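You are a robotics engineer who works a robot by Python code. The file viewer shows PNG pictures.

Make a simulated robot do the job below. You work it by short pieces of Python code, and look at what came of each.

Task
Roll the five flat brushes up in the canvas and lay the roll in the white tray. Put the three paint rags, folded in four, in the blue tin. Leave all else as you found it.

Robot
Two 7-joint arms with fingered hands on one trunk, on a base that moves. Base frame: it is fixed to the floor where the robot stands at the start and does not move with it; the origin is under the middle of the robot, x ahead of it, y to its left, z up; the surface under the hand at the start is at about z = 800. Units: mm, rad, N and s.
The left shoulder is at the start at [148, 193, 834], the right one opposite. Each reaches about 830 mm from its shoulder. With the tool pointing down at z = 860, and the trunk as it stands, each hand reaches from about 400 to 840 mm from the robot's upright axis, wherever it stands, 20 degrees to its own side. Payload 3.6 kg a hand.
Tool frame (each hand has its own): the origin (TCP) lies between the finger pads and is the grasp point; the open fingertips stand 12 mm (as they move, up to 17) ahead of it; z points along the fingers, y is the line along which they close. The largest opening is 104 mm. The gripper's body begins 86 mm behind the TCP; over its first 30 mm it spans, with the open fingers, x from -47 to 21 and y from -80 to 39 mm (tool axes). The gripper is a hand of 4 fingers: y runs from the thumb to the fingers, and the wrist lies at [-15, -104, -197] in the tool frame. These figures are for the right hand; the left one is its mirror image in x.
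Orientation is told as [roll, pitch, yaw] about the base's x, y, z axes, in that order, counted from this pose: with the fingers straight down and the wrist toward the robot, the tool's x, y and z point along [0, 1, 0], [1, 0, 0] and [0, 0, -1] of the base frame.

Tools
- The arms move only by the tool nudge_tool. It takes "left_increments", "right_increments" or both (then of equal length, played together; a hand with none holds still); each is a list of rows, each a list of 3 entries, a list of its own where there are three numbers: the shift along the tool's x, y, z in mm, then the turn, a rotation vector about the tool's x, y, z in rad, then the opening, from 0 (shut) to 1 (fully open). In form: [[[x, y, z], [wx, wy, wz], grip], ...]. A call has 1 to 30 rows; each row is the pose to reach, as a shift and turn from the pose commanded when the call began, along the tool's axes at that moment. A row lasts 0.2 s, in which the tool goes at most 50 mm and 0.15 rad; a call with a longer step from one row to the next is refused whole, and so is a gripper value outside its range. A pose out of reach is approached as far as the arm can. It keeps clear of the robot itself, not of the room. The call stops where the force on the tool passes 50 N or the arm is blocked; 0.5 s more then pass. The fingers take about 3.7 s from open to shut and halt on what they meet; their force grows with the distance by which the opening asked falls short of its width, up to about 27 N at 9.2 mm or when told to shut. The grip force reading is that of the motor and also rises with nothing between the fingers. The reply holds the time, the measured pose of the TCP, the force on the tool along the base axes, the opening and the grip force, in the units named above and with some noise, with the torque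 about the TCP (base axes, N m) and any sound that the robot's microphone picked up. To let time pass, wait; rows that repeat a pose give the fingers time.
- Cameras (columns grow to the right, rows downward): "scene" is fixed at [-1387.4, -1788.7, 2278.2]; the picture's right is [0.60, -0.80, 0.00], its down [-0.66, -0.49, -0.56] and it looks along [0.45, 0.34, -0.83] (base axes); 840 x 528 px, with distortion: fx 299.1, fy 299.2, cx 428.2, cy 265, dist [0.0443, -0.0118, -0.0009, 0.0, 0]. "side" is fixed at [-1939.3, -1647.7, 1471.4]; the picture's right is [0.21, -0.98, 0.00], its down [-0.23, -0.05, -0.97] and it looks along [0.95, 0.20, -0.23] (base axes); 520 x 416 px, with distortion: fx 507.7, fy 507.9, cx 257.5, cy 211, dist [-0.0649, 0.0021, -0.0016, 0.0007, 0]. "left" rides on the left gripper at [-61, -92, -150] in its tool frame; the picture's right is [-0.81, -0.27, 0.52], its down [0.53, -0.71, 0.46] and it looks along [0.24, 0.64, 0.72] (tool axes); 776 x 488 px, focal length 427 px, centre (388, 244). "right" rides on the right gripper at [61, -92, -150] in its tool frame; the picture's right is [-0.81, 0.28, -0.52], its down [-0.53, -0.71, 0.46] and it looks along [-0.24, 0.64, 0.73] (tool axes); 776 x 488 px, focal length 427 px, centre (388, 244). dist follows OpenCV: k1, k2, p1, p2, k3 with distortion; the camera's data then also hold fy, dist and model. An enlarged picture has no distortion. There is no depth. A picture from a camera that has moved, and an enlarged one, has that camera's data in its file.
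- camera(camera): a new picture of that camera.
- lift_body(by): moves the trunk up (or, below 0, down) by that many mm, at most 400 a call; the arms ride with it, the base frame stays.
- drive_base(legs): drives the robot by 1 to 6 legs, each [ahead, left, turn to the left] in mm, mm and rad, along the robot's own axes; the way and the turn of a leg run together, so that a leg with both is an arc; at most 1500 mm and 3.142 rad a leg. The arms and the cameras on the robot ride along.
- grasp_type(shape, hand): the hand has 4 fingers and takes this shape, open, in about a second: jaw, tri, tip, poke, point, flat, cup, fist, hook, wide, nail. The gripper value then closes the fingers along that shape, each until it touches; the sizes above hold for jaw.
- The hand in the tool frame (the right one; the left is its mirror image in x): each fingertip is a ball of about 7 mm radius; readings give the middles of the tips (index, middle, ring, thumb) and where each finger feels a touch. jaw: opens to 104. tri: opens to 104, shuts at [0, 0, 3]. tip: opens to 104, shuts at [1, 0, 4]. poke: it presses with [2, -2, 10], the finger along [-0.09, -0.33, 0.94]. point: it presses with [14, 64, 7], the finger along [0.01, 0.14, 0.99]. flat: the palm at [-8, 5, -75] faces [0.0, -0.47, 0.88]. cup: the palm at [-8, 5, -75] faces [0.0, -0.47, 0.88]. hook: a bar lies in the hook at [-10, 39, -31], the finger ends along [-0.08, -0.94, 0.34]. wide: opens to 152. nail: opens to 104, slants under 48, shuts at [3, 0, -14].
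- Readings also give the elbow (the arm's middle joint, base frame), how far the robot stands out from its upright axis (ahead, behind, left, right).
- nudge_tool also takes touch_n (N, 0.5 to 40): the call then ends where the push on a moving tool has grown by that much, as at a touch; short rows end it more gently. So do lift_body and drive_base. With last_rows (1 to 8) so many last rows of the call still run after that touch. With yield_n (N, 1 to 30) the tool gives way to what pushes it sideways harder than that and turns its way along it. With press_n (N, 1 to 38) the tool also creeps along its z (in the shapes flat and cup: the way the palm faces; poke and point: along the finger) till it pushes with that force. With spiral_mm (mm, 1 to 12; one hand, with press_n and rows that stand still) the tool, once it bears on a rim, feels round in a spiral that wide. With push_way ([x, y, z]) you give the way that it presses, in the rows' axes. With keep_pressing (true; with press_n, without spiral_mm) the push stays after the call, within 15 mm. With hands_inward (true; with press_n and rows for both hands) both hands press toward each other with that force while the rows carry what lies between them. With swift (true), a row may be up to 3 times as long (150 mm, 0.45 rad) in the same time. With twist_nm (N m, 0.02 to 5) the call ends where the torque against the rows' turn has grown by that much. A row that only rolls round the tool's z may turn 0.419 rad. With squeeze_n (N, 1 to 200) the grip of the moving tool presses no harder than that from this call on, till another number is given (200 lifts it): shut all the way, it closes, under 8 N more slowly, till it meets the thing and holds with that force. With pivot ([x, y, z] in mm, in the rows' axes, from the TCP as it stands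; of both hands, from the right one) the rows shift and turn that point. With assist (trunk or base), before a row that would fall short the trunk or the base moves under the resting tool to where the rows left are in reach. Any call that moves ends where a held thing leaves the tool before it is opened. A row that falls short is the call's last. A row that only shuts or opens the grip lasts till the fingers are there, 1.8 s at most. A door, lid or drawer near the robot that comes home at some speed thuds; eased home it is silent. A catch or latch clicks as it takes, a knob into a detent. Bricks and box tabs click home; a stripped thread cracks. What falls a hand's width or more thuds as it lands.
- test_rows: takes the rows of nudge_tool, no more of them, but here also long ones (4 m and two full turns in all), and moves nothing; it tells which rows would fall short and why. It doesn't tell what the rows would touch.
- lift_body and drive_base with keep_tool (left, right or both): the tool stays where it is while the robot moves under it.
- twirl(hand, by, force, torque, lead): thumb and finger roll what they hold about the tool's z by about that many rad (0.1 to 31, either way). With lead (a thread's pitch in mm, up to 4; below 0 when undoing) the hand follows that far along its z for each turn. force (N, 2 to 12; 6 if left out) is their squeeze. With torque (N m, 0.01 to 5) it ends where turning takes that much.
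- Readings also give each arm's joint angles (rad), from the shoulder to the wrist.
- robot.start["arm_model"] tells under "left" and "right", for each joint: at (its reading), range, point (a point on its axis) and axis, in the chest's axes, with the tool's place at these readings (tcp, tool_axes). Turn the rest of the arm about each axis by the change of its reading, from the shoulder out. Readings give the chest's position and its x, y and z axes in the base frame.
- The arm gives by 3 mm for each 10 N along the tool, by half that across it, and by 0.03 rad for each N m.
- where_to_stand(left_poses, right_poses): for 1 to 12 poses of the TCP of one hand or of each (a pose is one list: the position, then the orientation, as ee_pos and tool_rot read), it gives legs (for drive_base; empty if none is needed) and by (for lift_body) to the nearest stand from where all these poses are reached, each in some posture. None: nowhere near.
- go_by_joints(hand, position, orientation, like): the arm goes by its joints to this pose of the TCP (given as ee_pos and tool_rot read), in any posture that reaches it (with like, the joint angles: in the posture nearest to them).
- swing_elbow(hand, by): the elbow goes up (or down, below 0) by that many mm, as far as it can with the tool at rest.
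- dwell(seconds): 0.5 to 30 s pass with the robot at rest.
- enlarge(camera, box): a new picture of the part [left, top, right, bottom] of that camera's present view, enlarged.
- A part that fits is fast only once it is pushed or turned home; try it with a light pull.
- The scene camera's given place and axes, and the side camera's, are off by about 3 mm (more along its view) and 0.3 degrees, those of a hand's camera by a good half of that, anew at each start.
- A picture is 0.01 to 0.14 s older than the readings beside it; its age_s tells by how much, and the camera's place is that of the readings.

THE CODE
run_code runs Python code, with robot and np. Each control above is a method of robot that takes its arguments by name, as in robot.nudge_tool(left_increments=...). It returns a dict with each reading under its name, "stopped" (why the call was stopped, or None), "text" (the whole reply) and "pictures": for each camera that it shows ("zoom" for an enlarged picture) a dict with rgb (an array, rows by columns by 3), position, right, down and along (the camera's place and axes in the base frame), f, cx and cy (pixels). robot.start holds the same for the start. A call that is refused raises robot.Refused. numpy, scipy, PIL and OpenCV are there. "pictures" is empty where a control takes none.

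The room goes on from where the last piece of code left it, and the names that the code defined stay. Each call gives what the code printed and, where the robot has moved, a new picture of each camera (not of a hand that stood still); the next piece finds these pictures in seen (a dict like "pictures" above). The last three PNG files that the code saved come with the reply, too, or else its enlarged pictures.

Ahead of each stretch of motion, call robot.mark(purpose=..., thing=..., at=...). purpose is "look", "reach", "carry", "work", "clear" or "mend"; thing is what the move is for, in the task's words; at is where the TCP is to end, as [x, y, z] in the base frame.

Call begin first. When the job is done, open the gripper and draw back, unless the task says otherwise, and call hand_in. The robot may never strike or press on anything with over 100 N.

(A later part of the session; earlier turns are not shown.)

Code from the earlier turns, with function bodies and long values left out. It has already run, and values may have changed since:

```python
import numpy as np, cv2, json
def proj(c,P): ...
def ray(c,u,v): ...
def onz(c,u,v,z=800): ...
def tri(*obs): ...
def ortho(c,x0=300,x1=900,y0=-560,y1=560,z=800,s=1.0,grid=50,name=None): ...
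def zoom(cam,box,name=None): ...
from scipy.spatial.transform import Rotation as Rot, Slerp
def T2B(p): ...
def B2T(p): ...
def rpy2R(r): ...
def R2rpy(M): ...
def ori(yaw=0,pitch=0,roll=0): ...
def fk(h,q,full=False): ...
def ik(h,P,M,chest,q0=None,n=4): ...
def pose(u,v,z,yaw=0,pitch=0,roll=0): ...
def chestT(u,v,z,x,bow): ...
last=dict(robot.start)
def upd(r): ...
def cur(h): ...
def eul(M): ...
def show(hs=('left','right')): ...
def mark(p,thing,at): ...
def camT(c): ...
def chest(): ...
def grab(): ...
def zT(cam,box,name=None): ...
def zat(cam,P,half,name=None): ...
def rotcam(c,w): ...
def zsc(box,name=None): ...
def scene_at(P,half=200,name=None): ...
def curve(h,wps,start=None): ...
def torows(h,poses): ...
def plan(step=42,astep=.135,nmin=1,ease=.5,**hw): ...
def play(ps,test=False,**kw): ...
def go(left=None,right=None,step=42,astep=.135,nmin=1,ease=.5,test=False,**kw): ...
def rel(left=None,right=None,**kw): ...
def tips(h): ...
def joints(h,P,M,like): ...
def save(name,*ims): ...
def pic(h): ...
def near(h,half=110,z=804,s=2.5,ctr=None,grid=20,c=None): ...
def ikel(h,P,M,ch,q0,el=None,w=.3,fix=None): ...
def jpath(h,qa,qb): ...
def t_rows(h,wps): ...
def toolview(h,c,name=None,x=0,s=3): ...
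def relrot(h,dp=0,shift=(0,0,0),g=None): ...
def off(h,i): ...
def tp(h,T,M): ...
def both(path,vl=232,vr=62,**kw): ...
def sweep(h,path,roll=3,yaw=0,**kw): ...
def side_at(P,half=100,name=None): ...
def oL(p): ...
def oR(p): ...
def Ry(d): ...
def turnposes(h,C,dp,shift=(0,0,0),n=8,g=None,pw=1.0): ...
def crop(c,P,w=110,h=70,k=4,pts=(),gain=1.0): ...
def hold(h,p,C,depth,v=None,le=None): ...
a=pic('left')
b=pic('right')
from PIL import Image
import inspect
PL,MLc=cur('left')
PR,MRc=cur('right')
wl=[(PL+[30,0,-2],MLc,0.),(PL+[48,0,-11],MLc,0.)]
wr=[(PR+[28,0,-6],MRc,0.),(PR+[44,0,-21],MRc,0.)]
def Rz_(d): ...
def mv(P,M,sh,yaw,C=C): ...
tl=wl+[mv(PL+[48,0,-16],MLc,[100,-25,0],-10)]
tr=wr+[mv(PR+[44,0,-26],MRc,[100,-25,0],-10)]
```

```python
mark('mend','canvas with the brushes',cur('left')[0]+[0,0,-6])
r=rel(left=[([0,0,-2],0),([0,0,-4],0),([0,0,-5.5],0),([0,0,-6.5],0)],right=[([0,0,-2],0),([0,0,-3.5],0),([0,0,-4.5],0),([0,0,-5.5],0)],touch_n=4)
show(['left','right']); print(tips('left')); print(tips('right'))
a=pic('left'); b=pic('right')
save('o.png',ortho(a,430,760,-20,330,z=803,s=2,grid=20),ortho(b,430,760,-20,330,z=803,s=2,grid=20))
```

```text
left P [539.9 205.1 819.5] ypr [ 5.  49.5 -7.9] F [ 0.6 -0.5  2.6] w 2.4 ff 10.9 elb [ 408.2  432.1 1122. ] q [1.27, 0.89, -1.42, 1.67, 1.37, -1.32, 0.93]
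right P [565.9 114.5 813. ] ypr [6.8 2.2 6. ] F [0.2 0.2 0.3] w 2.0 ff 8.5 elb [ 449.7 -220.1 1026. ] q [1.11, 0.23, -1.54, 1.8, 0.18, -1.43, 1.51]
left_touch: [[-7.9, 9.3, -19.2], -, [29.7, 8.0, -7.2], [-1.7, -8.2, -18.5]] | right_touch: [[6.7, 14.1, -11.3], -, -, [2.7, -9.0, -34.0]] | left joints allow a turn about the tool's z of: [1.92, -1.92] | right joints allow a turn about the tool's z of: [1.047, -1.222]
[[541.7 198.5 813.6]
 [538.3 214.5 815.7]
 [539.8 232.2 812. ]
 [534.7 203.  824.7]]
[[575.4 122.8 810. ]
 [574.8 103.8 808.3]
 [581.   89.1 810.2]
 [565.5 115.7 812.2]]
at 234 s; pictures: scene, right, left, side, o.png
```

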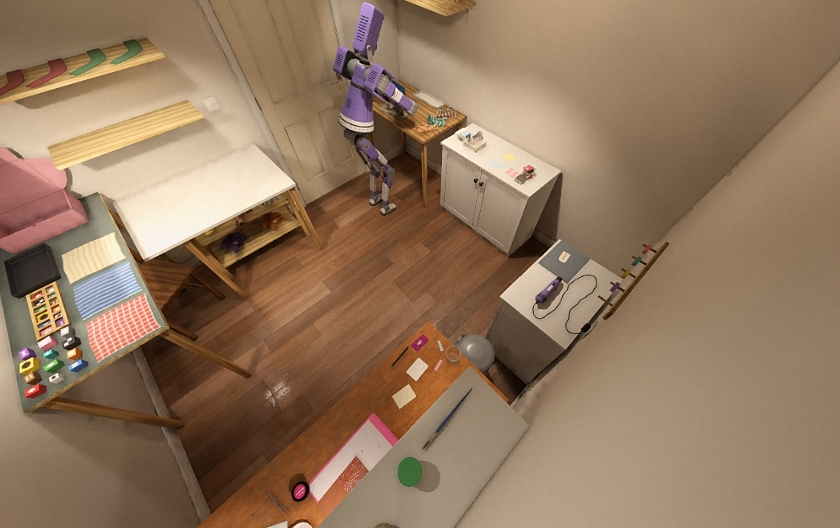

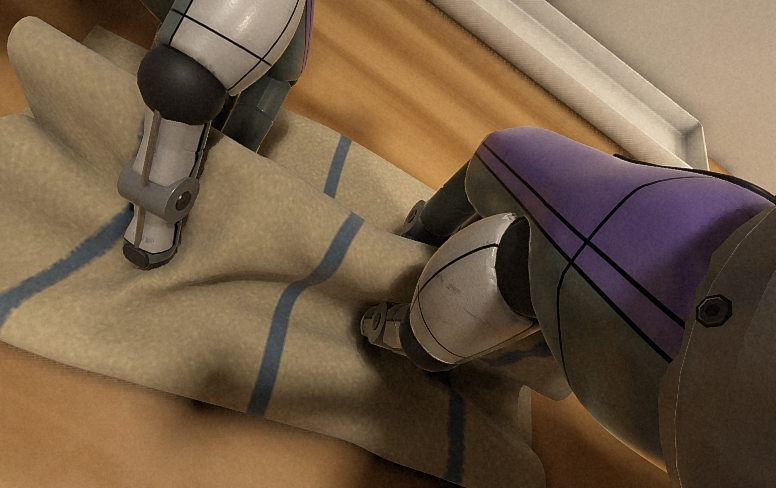

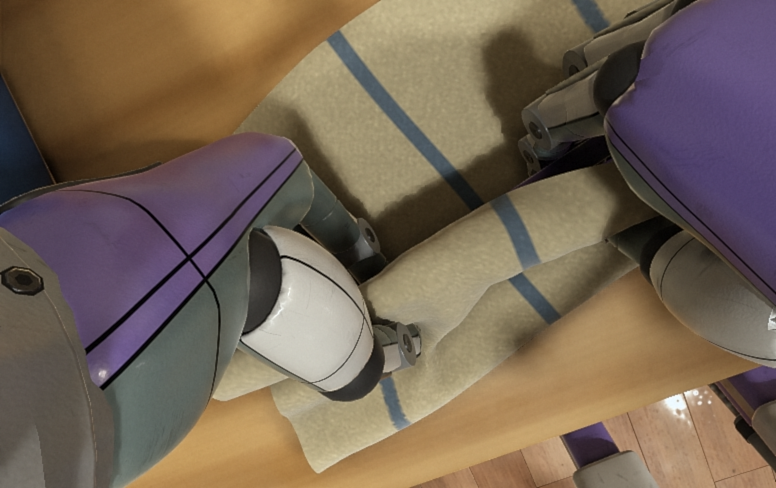

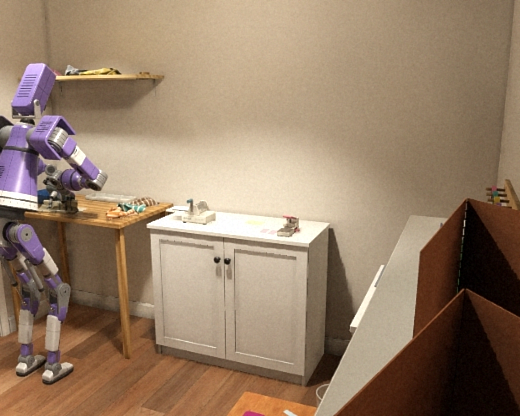

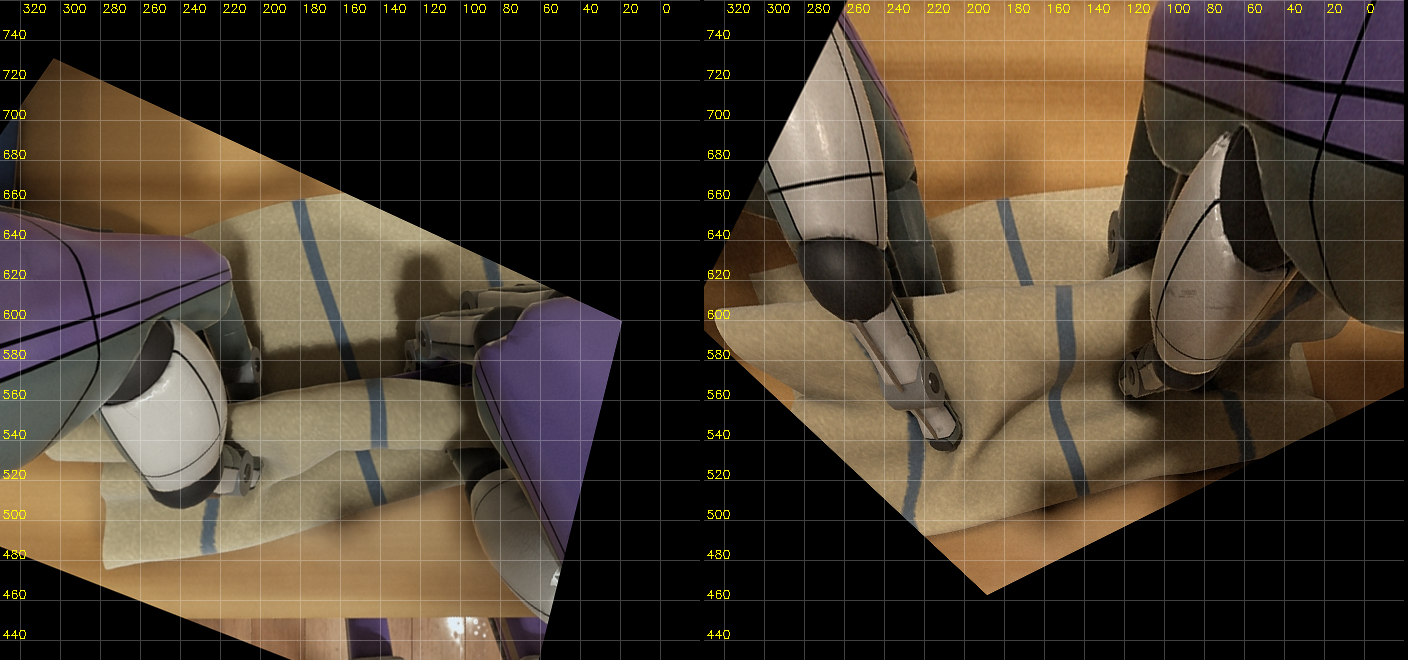

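```python
PL,MLc=cur('left'); PR,MRc=cur('right')
C=np.array([557,165,0.])
a_l=PL+[0,0,-.6]; a_r=PR+[0,0,-1.4]
wl=[(a_l,MLc,0.)]+[mv(a_l,MLc,np.array([85,-25,0])*t,-12*t,C) for t in (.08,.2,.35,.5,.65,.8,.92,1)]
wr=[(a_r,MRc,0.)]+[mv(a_r,MRc,np.array([85,-25,0])*t,-12*t,C) for t in (.08,.2,.35,.5,.65,.8,.92,1)]
mark('mend','canvas with the brushes',wl[-1][0])
play({'left':wl,'right':wr})
show(['left','right']); print(tips('left')); print(tips('right'))
a=pic('left'); b=pic('right')
save('o.png',ortho(a,480,810,-40,310,z=803,s=2,grid=20),ortho(b,480,810,-40,310,z=803,s=2,grid=20))
```

```text
left P [633.  182.4 818.6] ypr [-6.9 49.9 -7.9] F [-0.4  0.6  5.6] w 2.0 ff 11.7 elb [ 478.6  347.3 1116. ] q [1.41, 0.55, -1.43, 1.14, 1.43, -1.42, 0.54]
right P [639.8  88.5 812.6] ypr [-5.1  2.1  6. ] F [-0.4 -0.4  0. ] w 1.7 ff 10.0 elb [ 460.9 -215.  1037. ] q [1.15, 0.21, -1.44, 1.62, 0.23, -1.4, 1.55]
left_touch: [[-7.9, 8.7, -20.1], -, [28.1, 7.0, -7.8], [-2.5, -10.0, -18.4]] | right_touch: [[7.3, 12.7, -10.1], -, [-29.2, 15.7, -13.2], [2.7, -9.0, -33.3]] | left joints allow a turn about the tool's z of: [0.873, -1.222] | right joints allow a turn about the tool's z of: [1.047, -1.222]
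[[632.2 176.  813. ]
 [632.8 191.6 815.5]
 [637.6 208.9 812.6]
 [627.5 181.4 823.8]]
[[650.8  94.6 809.6]
 [644.8  77.4 807.9]
 [646.4  61.4 810.9]
 [639.6  89.8 811.8]]
at 236 s; pictures: scene, right, left, side, o.png
```

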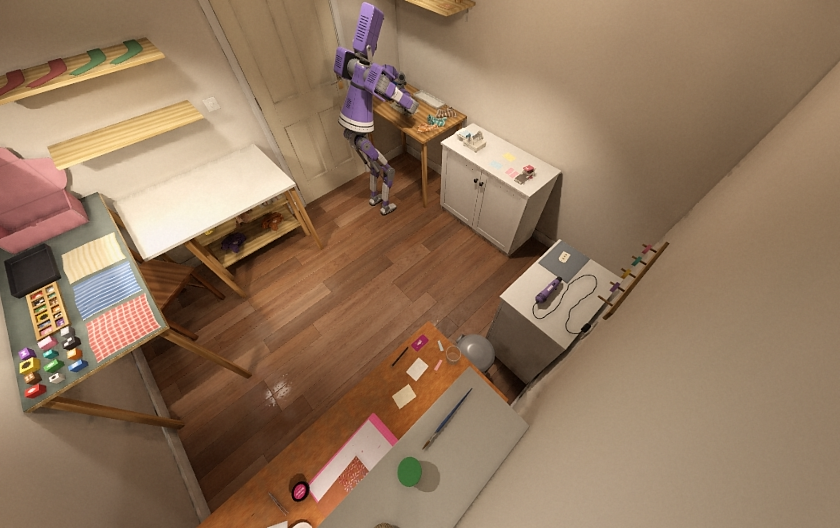

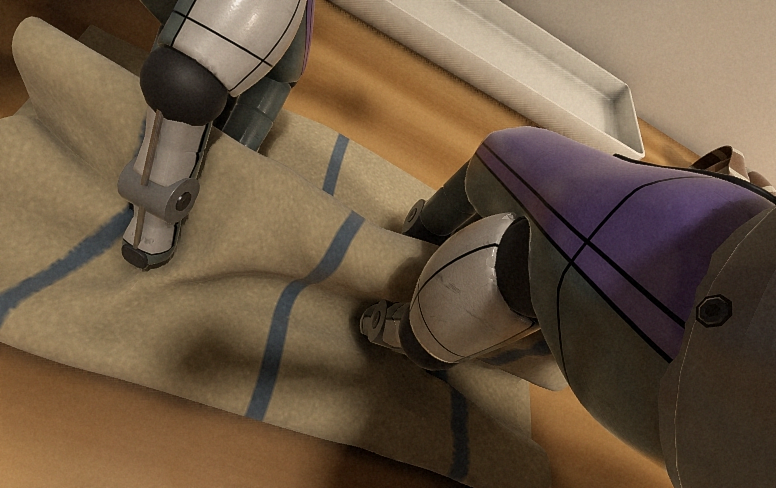

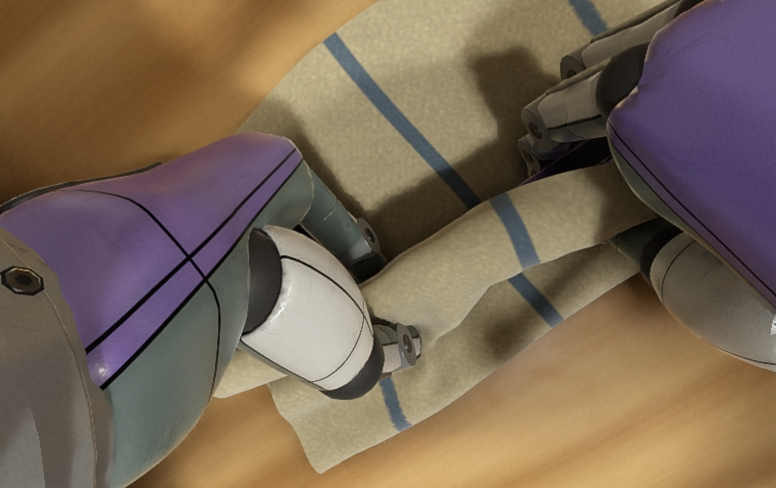

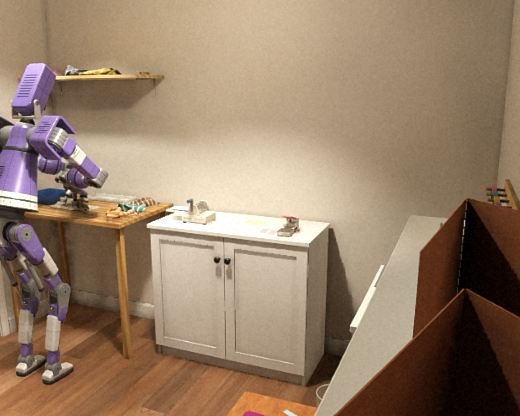

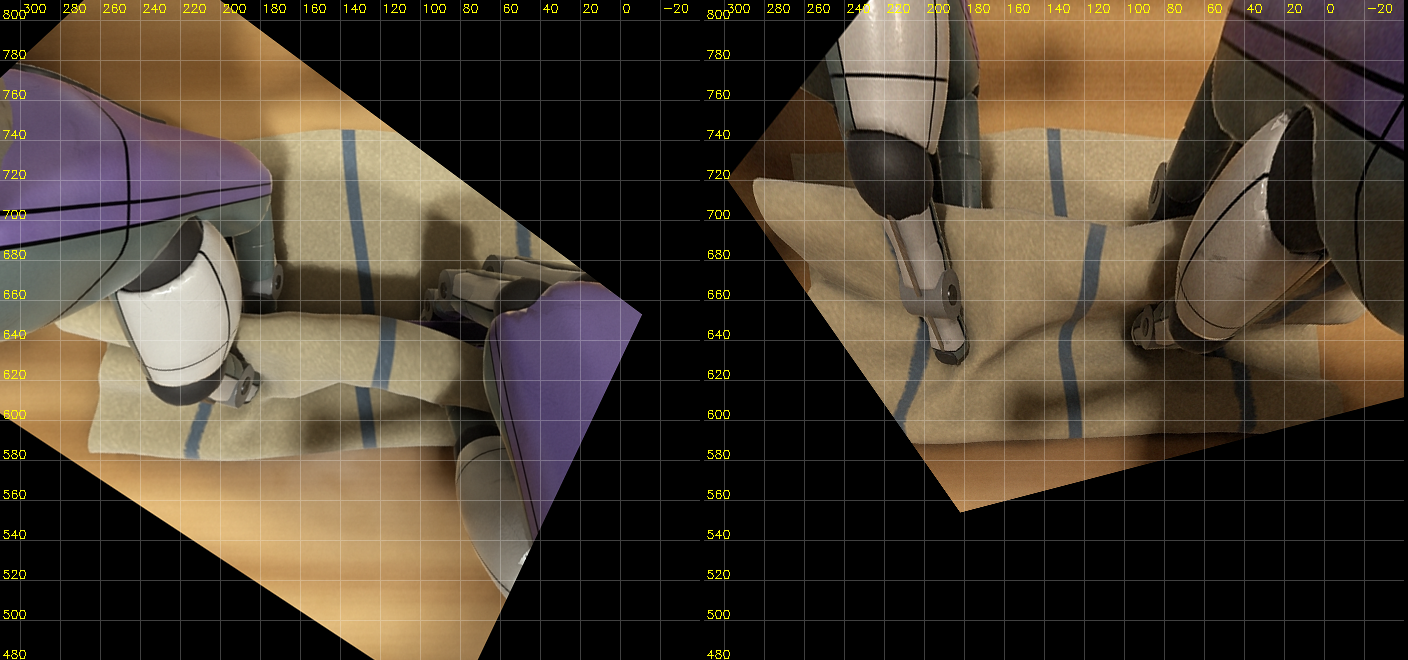

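```python
print(last['text'][:1500])
PL,MLc=cur('left'); PR,MRc=cur('right')
def laypose(P,M,dp,T):
    return (np.array(T,float),Ry(dp)@M,0.)
for du in (0,40):
  for dp in (-35,-48):
    print(du,dp)
    go([(PL+[-10,0,15],MLc,0.),laypose(PL,MLc,dp,[545+du,182,818])],[(PR+[-10,0,15],MRc,0.),laypose(PR,MRc,dp,[555+du,88,818]),laypose(PR,MRc,dp,[525+du,88,818])],test=True)
```

```text
clock: 235.9
left_ee_pos: [655.4, 66.1, 818.6]
left_tool_rot: [-0.138, 0.871, -0.3]
left_force: [-0.3, 0.7, 5.6]
left_torque: [0.13, -0.08, -0.04]
left_width: 2.0
left_finger_force: 11.7
left_shape: jaw
left_fingertips: [[-5.9, 4.3, 4.5], [9.5, 1.5, 1.7], [27.0, 5.5, -0.9], [-1.5, -7.4, 0.9]]
left_touch: [[-7.9, 8.7, -20.1], -, [28.1, 7.0, -7.8], [-2.5, -10.0, -18.4]]
left_joint angles: [1.405, 0.553, -1.426, 1.14, 1.428, -1.424, 0.536]
left_elbow: [533.0, 256.0, 1116.0]
right_ee_pos: [645.3, -27.5, 812.6]
right_tool_rot: [0.105, 0.037, -0.269]
right_force: [-0.5, -0.3, 0.0]
right_torque: [-0.02, -0.03, -0.01]
right_width: 1.7
right_finger_force: 10.0
right_shape: jaw
right_fingertips: [[6.8, 10.5, 3.3], [-11.0, 6.1, 3.3], [-26.4, 9.0, -1.4], [1.2, -0.3, 0.9]]
right_touch: [[7.3, 12.7, -10.1], -, [-29.2, 15.7, -13.2], [2.7, -9.0, -33.3]]
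right_joint angles: [1.152, 0.213, -1.443, 1.616, 0.225, -1.403, 1.552]
right_elbow: [415.0, -294.0, 1037.0]
left joints allow a turn about the tool's z of: [0.873, -1.222]
right joints allow a turn about the tool's z of: [1.047, -1.222]
trunk travel left (down, up): [-475.0, 61.0]
robot x, y, heading: [187.6, -18.8, -0.178]
stands out: [590.0, 260.0, 400.0, 290.0]
chest position: [212.2, -24.6, 1255.9]
chest axes: [[0.927, -0.1655, -0.3367], [0.1758, 0.9844, 0.0001], [0.3314, -0.0592, 0.9416]]
0 -35
12 rows: every row is in reach
left fingertips at the last pose, as now bent (base frame): [[570.0, 75.0, 812.0], [573.0, 91.0, 813.0], [581.0, 106.0, 814.0], [562.0, 82.0, 817.0]]
right fingertips at the last pose, as now bent (base frame): [[544.0, -4.0, 822.0], [537.0, -20.0, 817.0], [534.0, -36.0, 819.0], [533.0, -6.0, 816.0]]
0 -48
15 rows: every row is in reach
left fingertips at the last pose, as now bent (base frame): [[571.0, 75.0, 813.0], [573.0, 91.0, 814.0], [582.0, 106.0, 816.0], [562.0, 82.0, 816.0]]
right fingertips at the last pose, as now bent (base frame): [[543.0, -4.0, 824.0], [537.0, -20.0, 818.0], [534.0, -36.0, 821.0], [533.0, -6.0, 816.0]]
40 -35
12 rows: every row is in reach
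left fingertips at the last pose, as now bent (base frame): [[610.0, 68.0, 812.0], [612.0, 84.0, 813.0], [621.0, 99.0, 814.0], [601.0, 75.0, 817.0]]
right fingertips at the last pose, as now bent (base frame): [[584.0, -12.0, 822.0], [576.0, -27.0, 817.0], [574.0, -43.0, 820.0], [572.0, -14.0, 816.0]]
40 -48
15 rows: every row is in reach
left fingertips at the last pose, as now bent (base frame): [[611.0, 67.0, 813.0], [613.0, 84.0, 814.0], [621.0, 99.0, 816.0], [601.0, 75.0, 816.0]]
right fingertips at the last pose, as now bent (base frame): [[583.0, -11.0, 824.0], [576.0, -27.0, 818.0], [573.0, -43.0, 821.0], [572.0, -14.0, 816.0]]
at 236 s; pictures: scene, side
```

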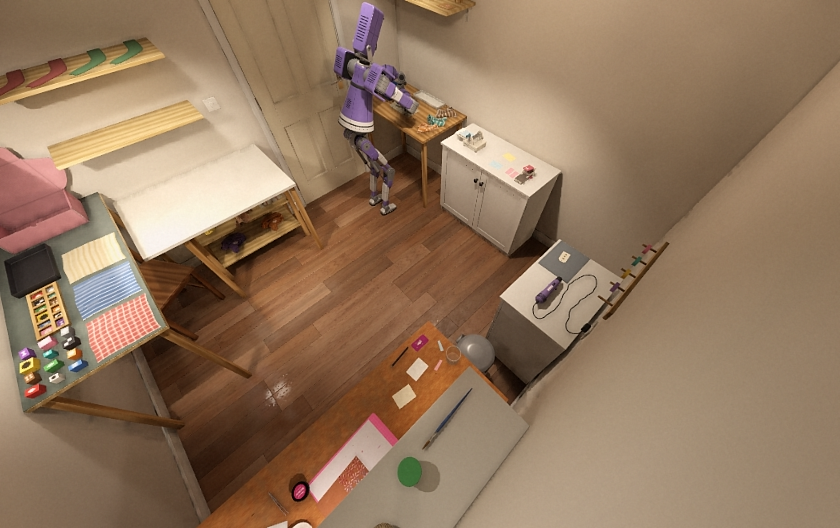

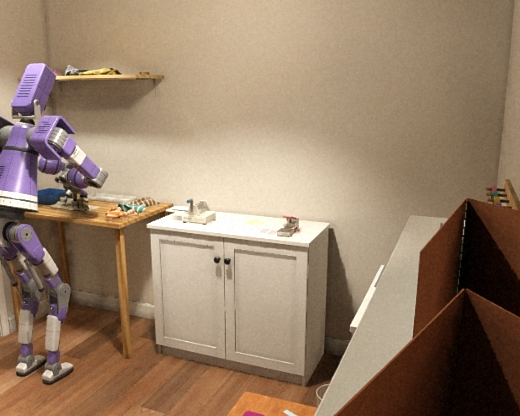

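```python
PL,MLc=cur('left'); PR,MRc=cur('right')
CL=PL-18*MLc[:,2]; CR=PR-28*MRc[:,2]; print(CL,CR)
Cm=(CL+CR)/2
def pair(dp,du,dz):
    R=Ry(dp); sh=np.array([du,0,dz],float)
    return (Cm+R@(PL-Cm)+sh,R@MLc,0.),(Cm+R@(PR-Cm)+sh,R@MRc,0.)
keys=[(-3,-6,14),(-14,-30,25),(-30,-65,24),(-42,-90,14),(-45,-100,6)]
W=[pair(*k) for k in keys]
for w in W: print(w[0][0].round(),w[1][0].round())
mark('mend','brushes in the canvas',W[-1][1][0])
go([w[0] for w in W],[w[1] for w in W],step=16,astep=.09)
show(['left','right']); print(tips('left')); print(tips('right'))
a=pic('left'); b=pic('right')
save('o.png',ortho(a,450,780,-40,310,z=803,s=2,grid=20),ortho(b,450,780,-40,310,z=803,s=2,grid=20))
```

```text
[646.8 183.2 830.1] [640.6  85.5 840.4]
[628. 182. 832.] [635.  88. 826.]
[607. 182. 842.] [615.  88. 837.]
[578. 182. 839.] [587.  88. 838.]
[557. 182. 830.] [566.  88. 830.]
[548. 182. 822.] [557.  88. 822.]
left P [548.1 182.7 821. ] ypr [-4.8  5.1 -3.3] F [-0.4 -0.3  0.4] w 1.7 ff 10.6 elb [ 352.3  465.6 1121. ] q [1.09, 1.07, -1.5, 2.21, 0.29, -1.07, 1.38]
right P [557.4  88.5 822.3] ypr [ -6.6 -42.9  10.7] F [ 3.1 -0.1  0.4] w 1.5 ff 9.8 elb [ 384.3 -212.6  977. ] q [0.88, 0.2, -1.84, 1.67, -0.9, -1.68, 1.94]
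left_touch: [[-7.1, 9.0, -19.6], -, [29.7, 5.8, -7.4], [-2.1, -9.6, -18.0]] | right_touch: [[6.5, 13.7, -11.3], -, -, [3.1, -9.0, -33.8]] | left joints allow a turn about the tool's z of: [0.698, -1.745] | right joints allow a turn about the tool's z of: [1.047, -3.316]
[[551.3 177.5 816.9]
 [551.9 192.7 817.6]
 [557.9 208.7 818.7]
 [540.5 181.7 820.8]]
[[567.2  94.7 828. ]
 [564.2  77.5 822.6]
 [563.3  61.5 825.8]
 [557.7  89.8 821.6]]
at 239 s; pictures: scene, right, left, side, o.png
```

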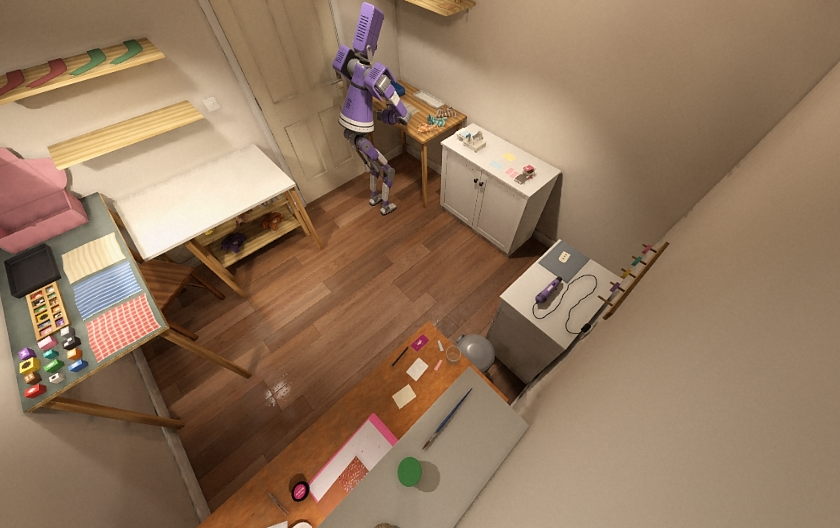

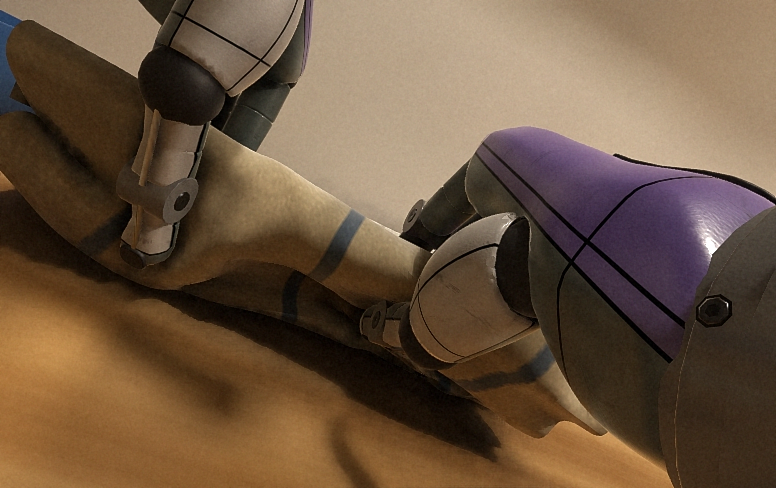

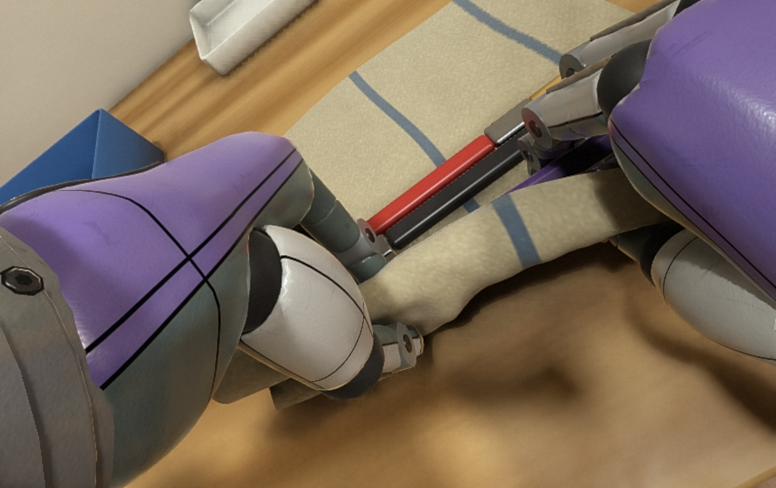

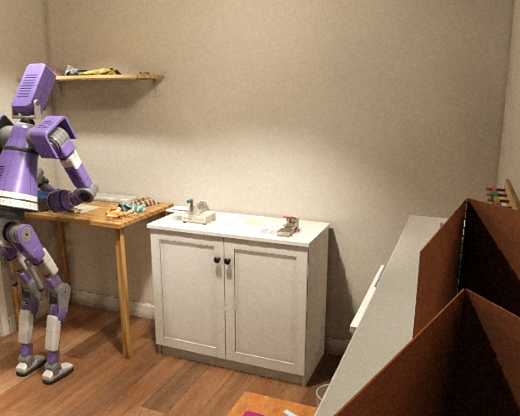

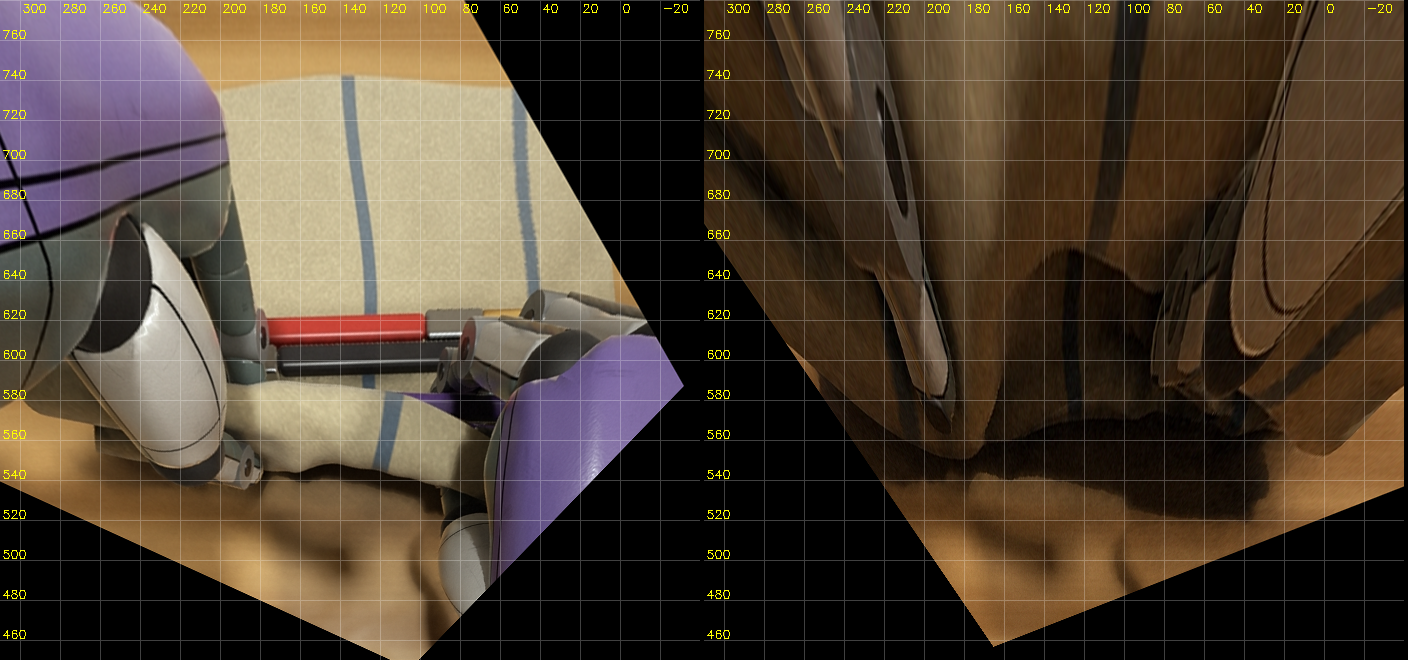

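```python
mark('clear','canvas with the brushes',cur('left')[0]+[0,20,70])
rel(left=[([0,0,-3],0),([0,0,-3],.12),([0,0,-2],.3),([0,0,0],.4)],right=[([0,0,-4],0),([0,0,-5],0),([0,0,-5],0),([0,0,-5],0)])
print(last['left_width'],last['left_fingertips'])
PL,MLc=cur('left')
go([(PL+[0,3,35],MLc,.4),(PL+[10,30,75],ori(0,0,-8),.55)],step=25)
show(['left','right']); print(last['left_width'],last['left_fingertips'])
a=pic('left'); b=pic('right')
save('o.png',ortho(a,450,780,-40,310,z=808,s=2,grid=20))
```

```text
37.0 [[-6.1, 26.4, 3.5], [12.0, 27.1, 4.0], [27.0, 26.0, 0.2], [-0.4, -27.5, 3.6]]
left P [557.8 211.9 895.9] ypr [ 0.4  0.1 -7.9] F [ 0.1 -0.1  0. ] w 54.7 ff 0.0 elb [ 320.1  497.3 1171. ] q [1.16, 1.28, -1.43, 2.39, 0.36, -1.04, 1.46]
right P [557.4  88.3 816.3] ypr [ -7.1 -42.8  10.7] F [2.8 0.1 0.5] w 1.5 ff 10.6 elb [ 381.8 -210.   974. ] q [0.87, 0.19, -1.83, 1.65, -0.91, -1.68, 1.96]
left joints allow a turn about the tool's z of: [0.524, -1.745]
54.7 [[-5.9, 34.8, 4.1], [10.6, 34.7, 4.0], [28.1, 36.0, -0.1], [-0.3, -36.1, 3.1]]
at 242 s; pictures: scene, right, left, side, o.png
```

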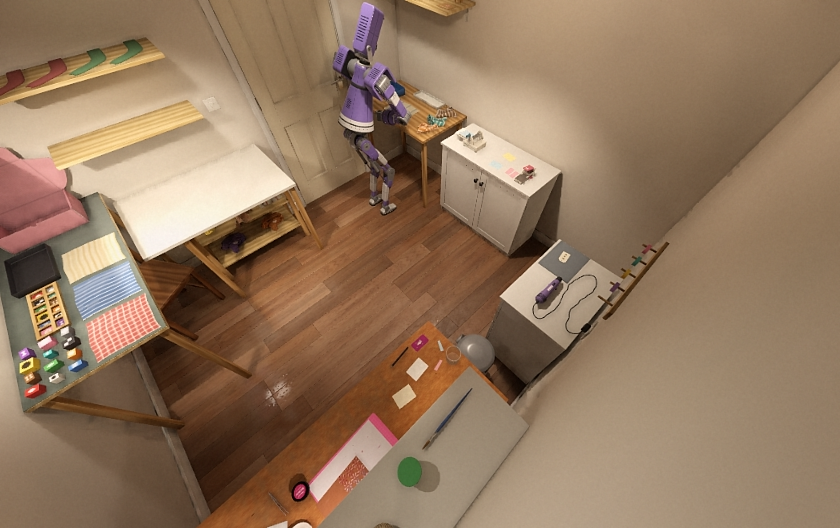

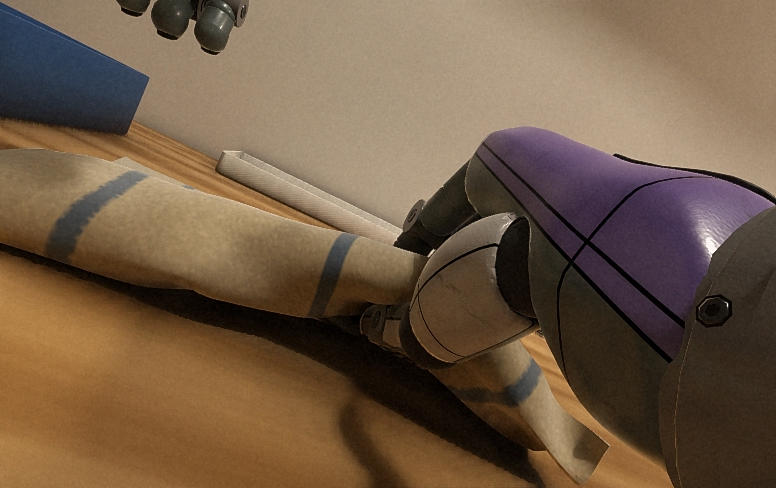

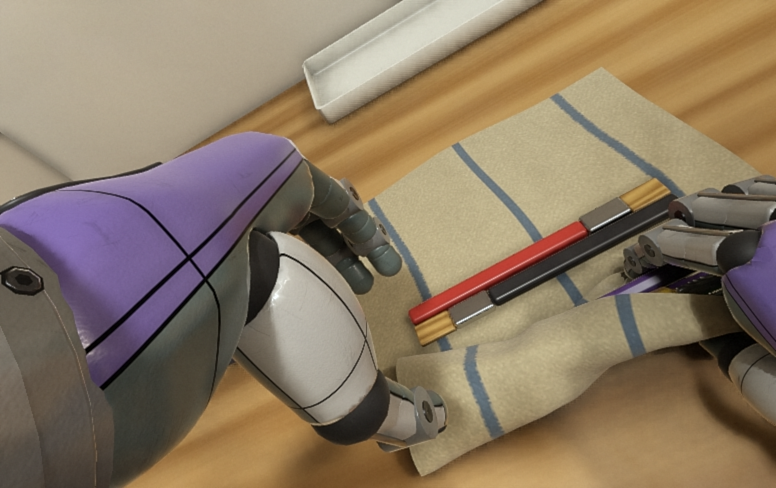

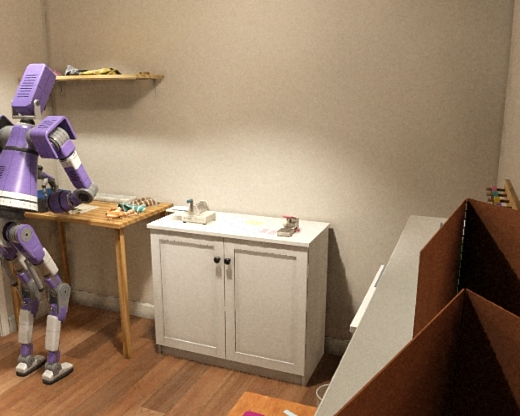

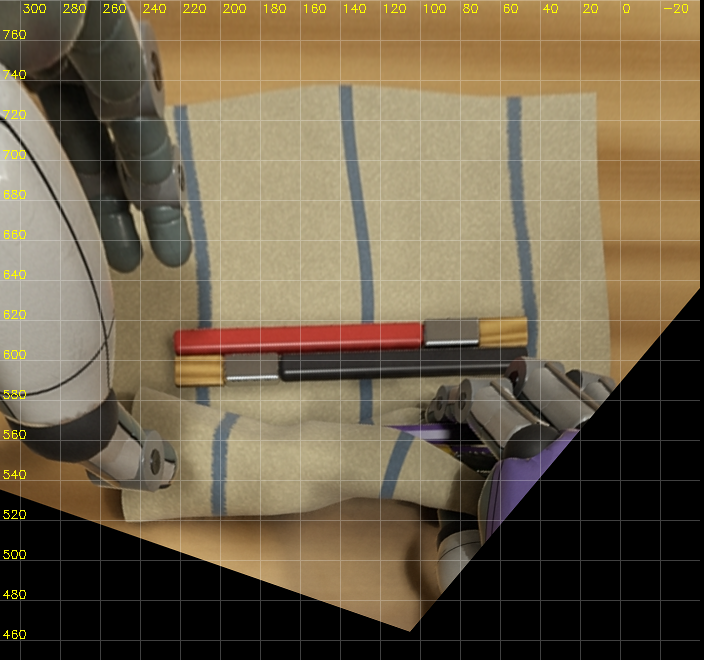

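```python
PR,MRc=cur('right'); M2=Rz_(-4)@MRc
mark('mend','brushes in the canvas',PR+[-22,0,0])
go(right=[(PR+[-22,0,0],M2,0.)],step=8)
P1=PR+[-22,0,0]
mark('clear','canvas with the brushes',P1+[-10,0,40])
play({'right':[(P1+[0,0,1],M2,.08),(P1+[0,0,2.5],M2,.16),(P1+[0,0,4],M2,.24),(P1+[0,0,5.5],M2,.3),(P1+[0,0,6],M2,.33),(P1+[-2,0,8],M2,.33)]})
show(['right']); print(tips('right'))
a=pic('left')
save('o.png',ortho(a,450,780,-40,310,z=808,s=2,grid=20)); Image.fromarray(a['rgb']).save('l.png')
```

```text
right P [534.5  87.7 826.6] ypr [-11.6 -43.   11.2] F [4.7 0.  5.9] w 37.0 ff 0.0 elb [ 344.2 -204.7  957. ] q [0.72, 0.18, -1.72, 1.67, -1.04, -1.71, 1.86]
right_touch: [-, -, -, [0.0, -27.1, 10.6]] | right joints allow a turn about the tool's z of: [1.222, -3.142]
[[554.6  90.4 840.5]
 [552.8  74.3 839.2]
 [551.   57.8 839.4]
 [518.3  92.5 808.3]]
at 245 s; pictures: scene, right, side, o.png, l.png
```

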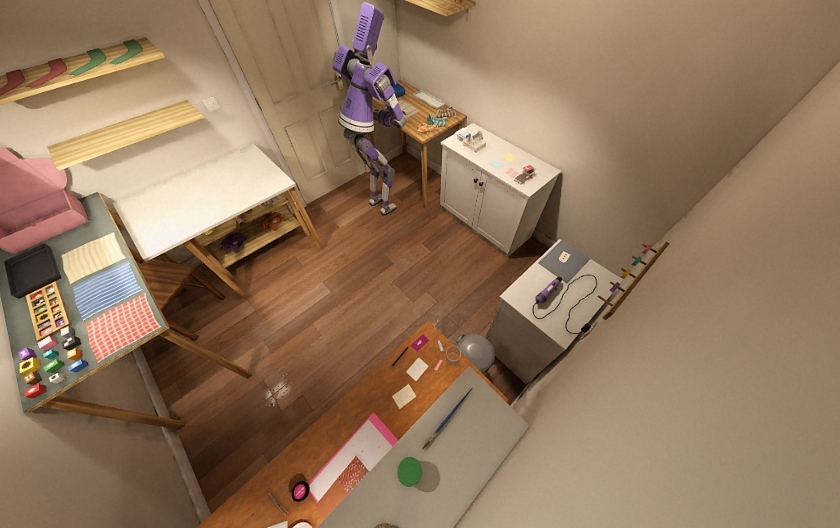

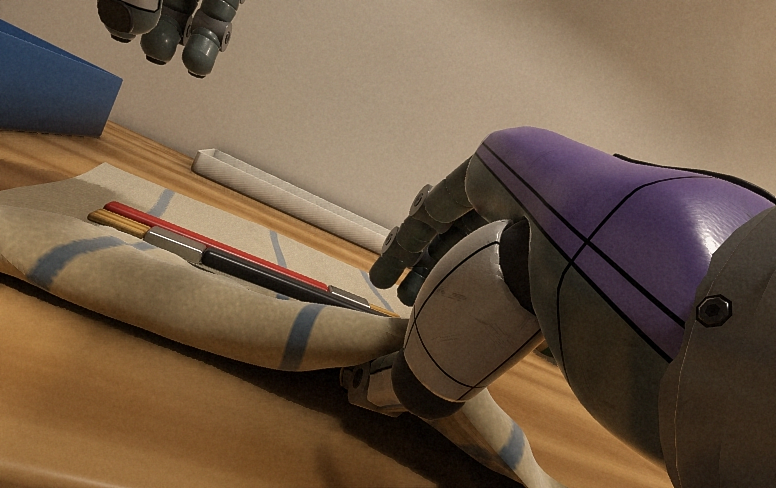

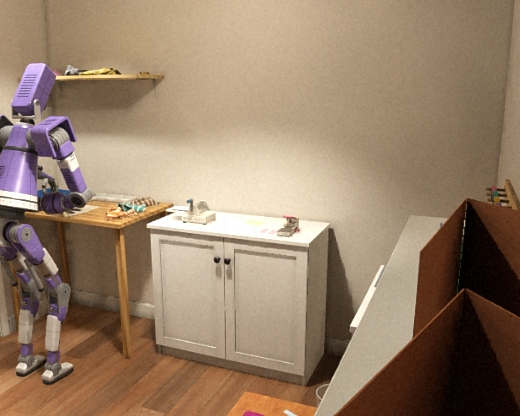

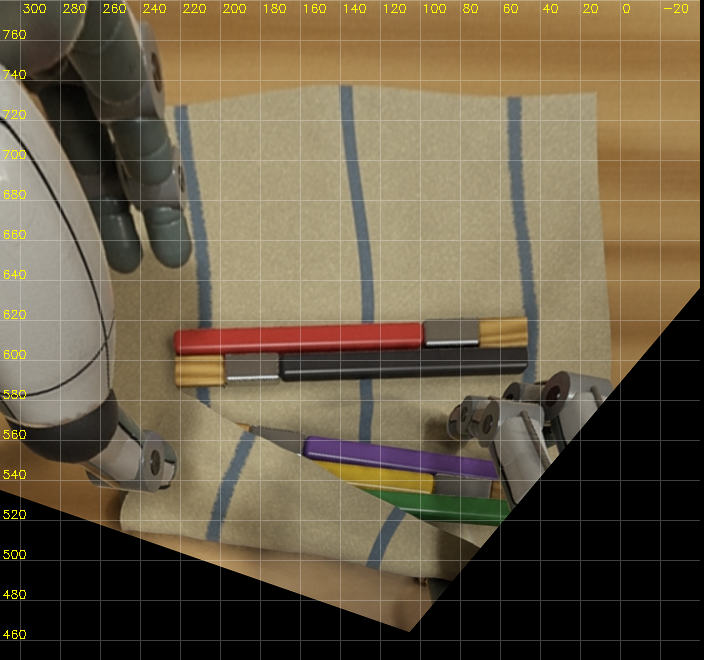

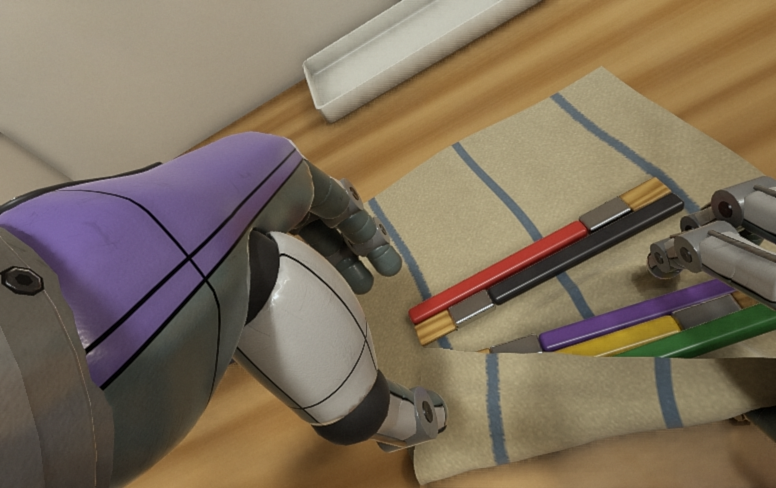

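```python
th=np.array(last['right_fingertips'][3]); print(th)
def thp(T,M,g): return (np.array(T,float)-M@th,M,g)
wr=[thp([506,90,810.5],ori(-11,-43,11),.33),thp([503,76,815],ori(-10,-38,10),.33),thp([507,64,822],ori(-8,-26,9),.33),thp([524,60,825],ori(-5,-13,8),.33),thp([550,60,824],ori(-3,-6,8),.33)]
mark('work','canvas flap over the brushes',wr[-1][0])
go(right=wr,step=10,astep=.1)
show(['right']); print(tips('right'))
a=pic('left')
save('o.png',ortho(a,450,780,-40,310,z=808,s=2,grid=20)); Image.fromarray(a['rgb']).save('l.png')
```

```text
[  1.  -24.8   2.2]
right P [573.9  58.  827.2] ypr [-3.  -6.2  7.9] F [0. 0. 0.] w 35.6 ff 0.0 elb [ 379.2 -257.3  984. ] q [0.82, 0.35, -1.3, 1.97, -0.17, -1.5, 1.44]
right joints allow a turn about the tool's z of: [1.222, -1.745]
[[597.8  63.3 826.5]
 [597.4  47.  825.5]
 [597.7  30.4 825.7]
 [548.7  58.4 821. ]]
at 248 s; pictures: scene, right, side, o.png, l.png
```

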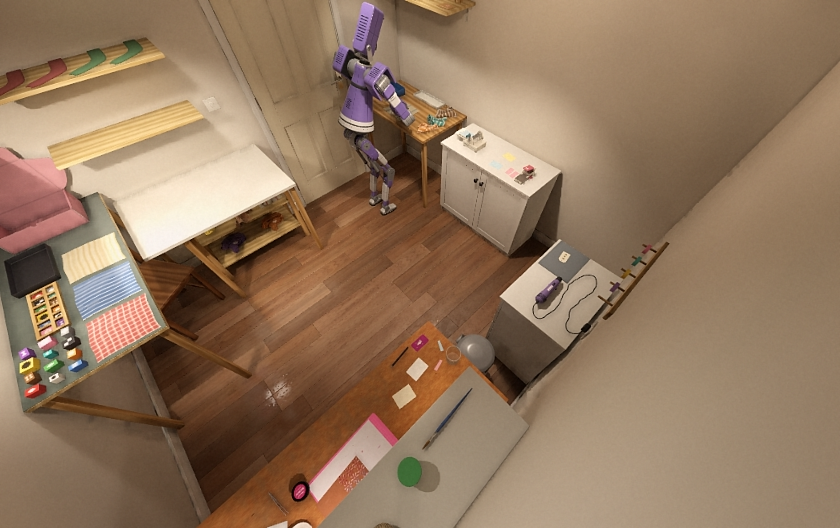

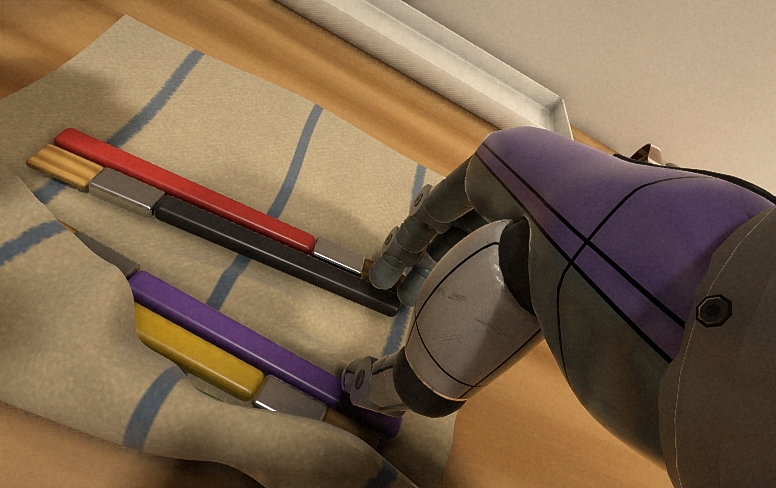

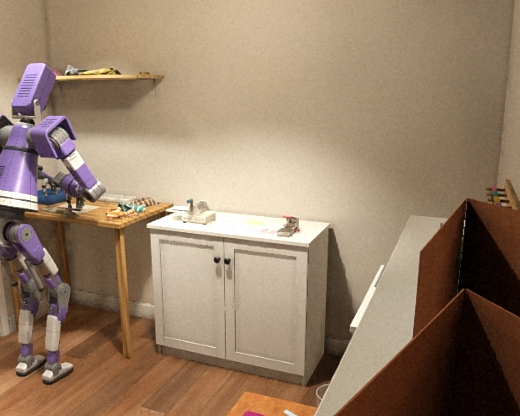

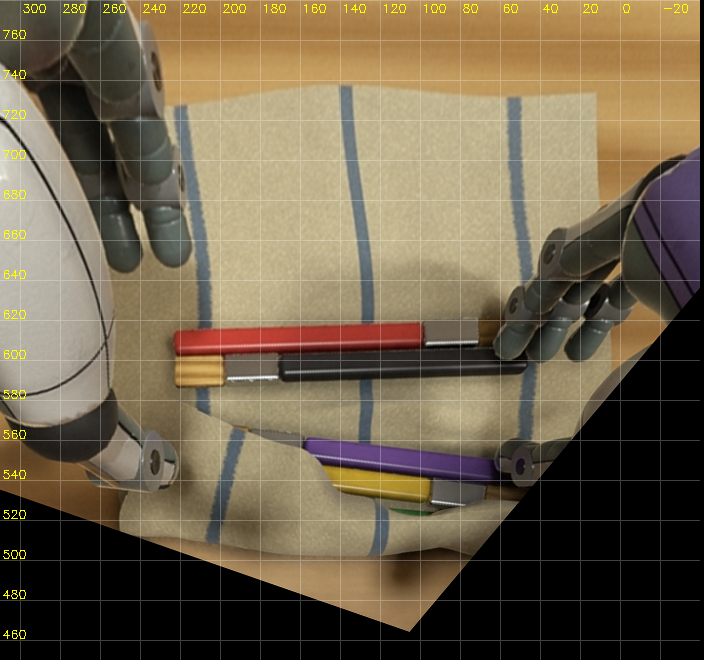

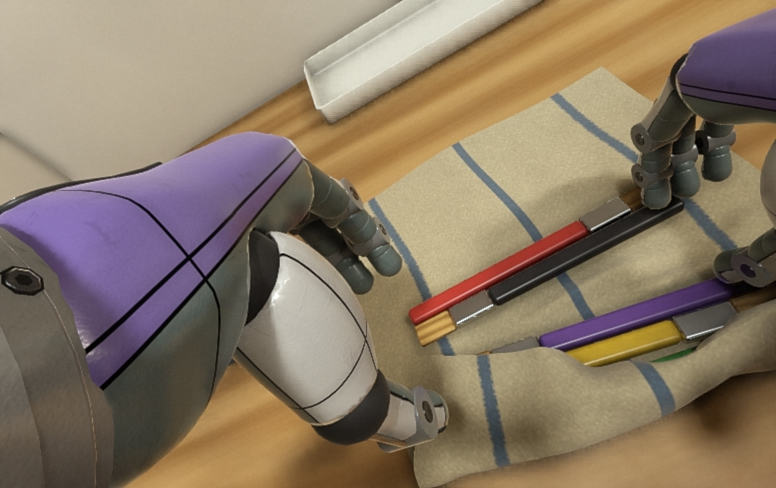

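```python
mark('reach','canvas corner',[520,24,850])
go(right=[(np.array([565,50,845.]),ori(-2,-3,6),.4),(np.array([522,24,852.]),ori(0,0,3),.45)],step=20)
show(['right']); print(tips('right'))
a=pic('left'); b=pic('right')
save('o.png',ortho(b,450,650,-40,160,z=808,s=3,grid=20),ortho(a,450,650,-40,160,z=808,s=3,grid=20))
side_at(np.array([520,30,815.]),110,'sd.png'); scene_at(np.array([520,30,815.]),110,'sc.png')
```

```text
right P [521.3  23.3 851.8] ypr [0.2 0.2 3. ] F [0.1 0.3 0.2] w 45.5 ff 0.1 elb [ 373.5 -281.7  989. ] q [0.81, 0.43, -1.3, 2.2, -0.05, -1.7, 1.35]
right joints allow a turn about the tool's z of: [0.698, -4.887]
[[551.3  29.3 848.1]
 [551.1  13.  847.6]
 [552.1  -4.  850.3]
 [490.   23.1 848.5]]
at 250 s; pictures: scene, right, side, o.png, sd.png, sc.png
```

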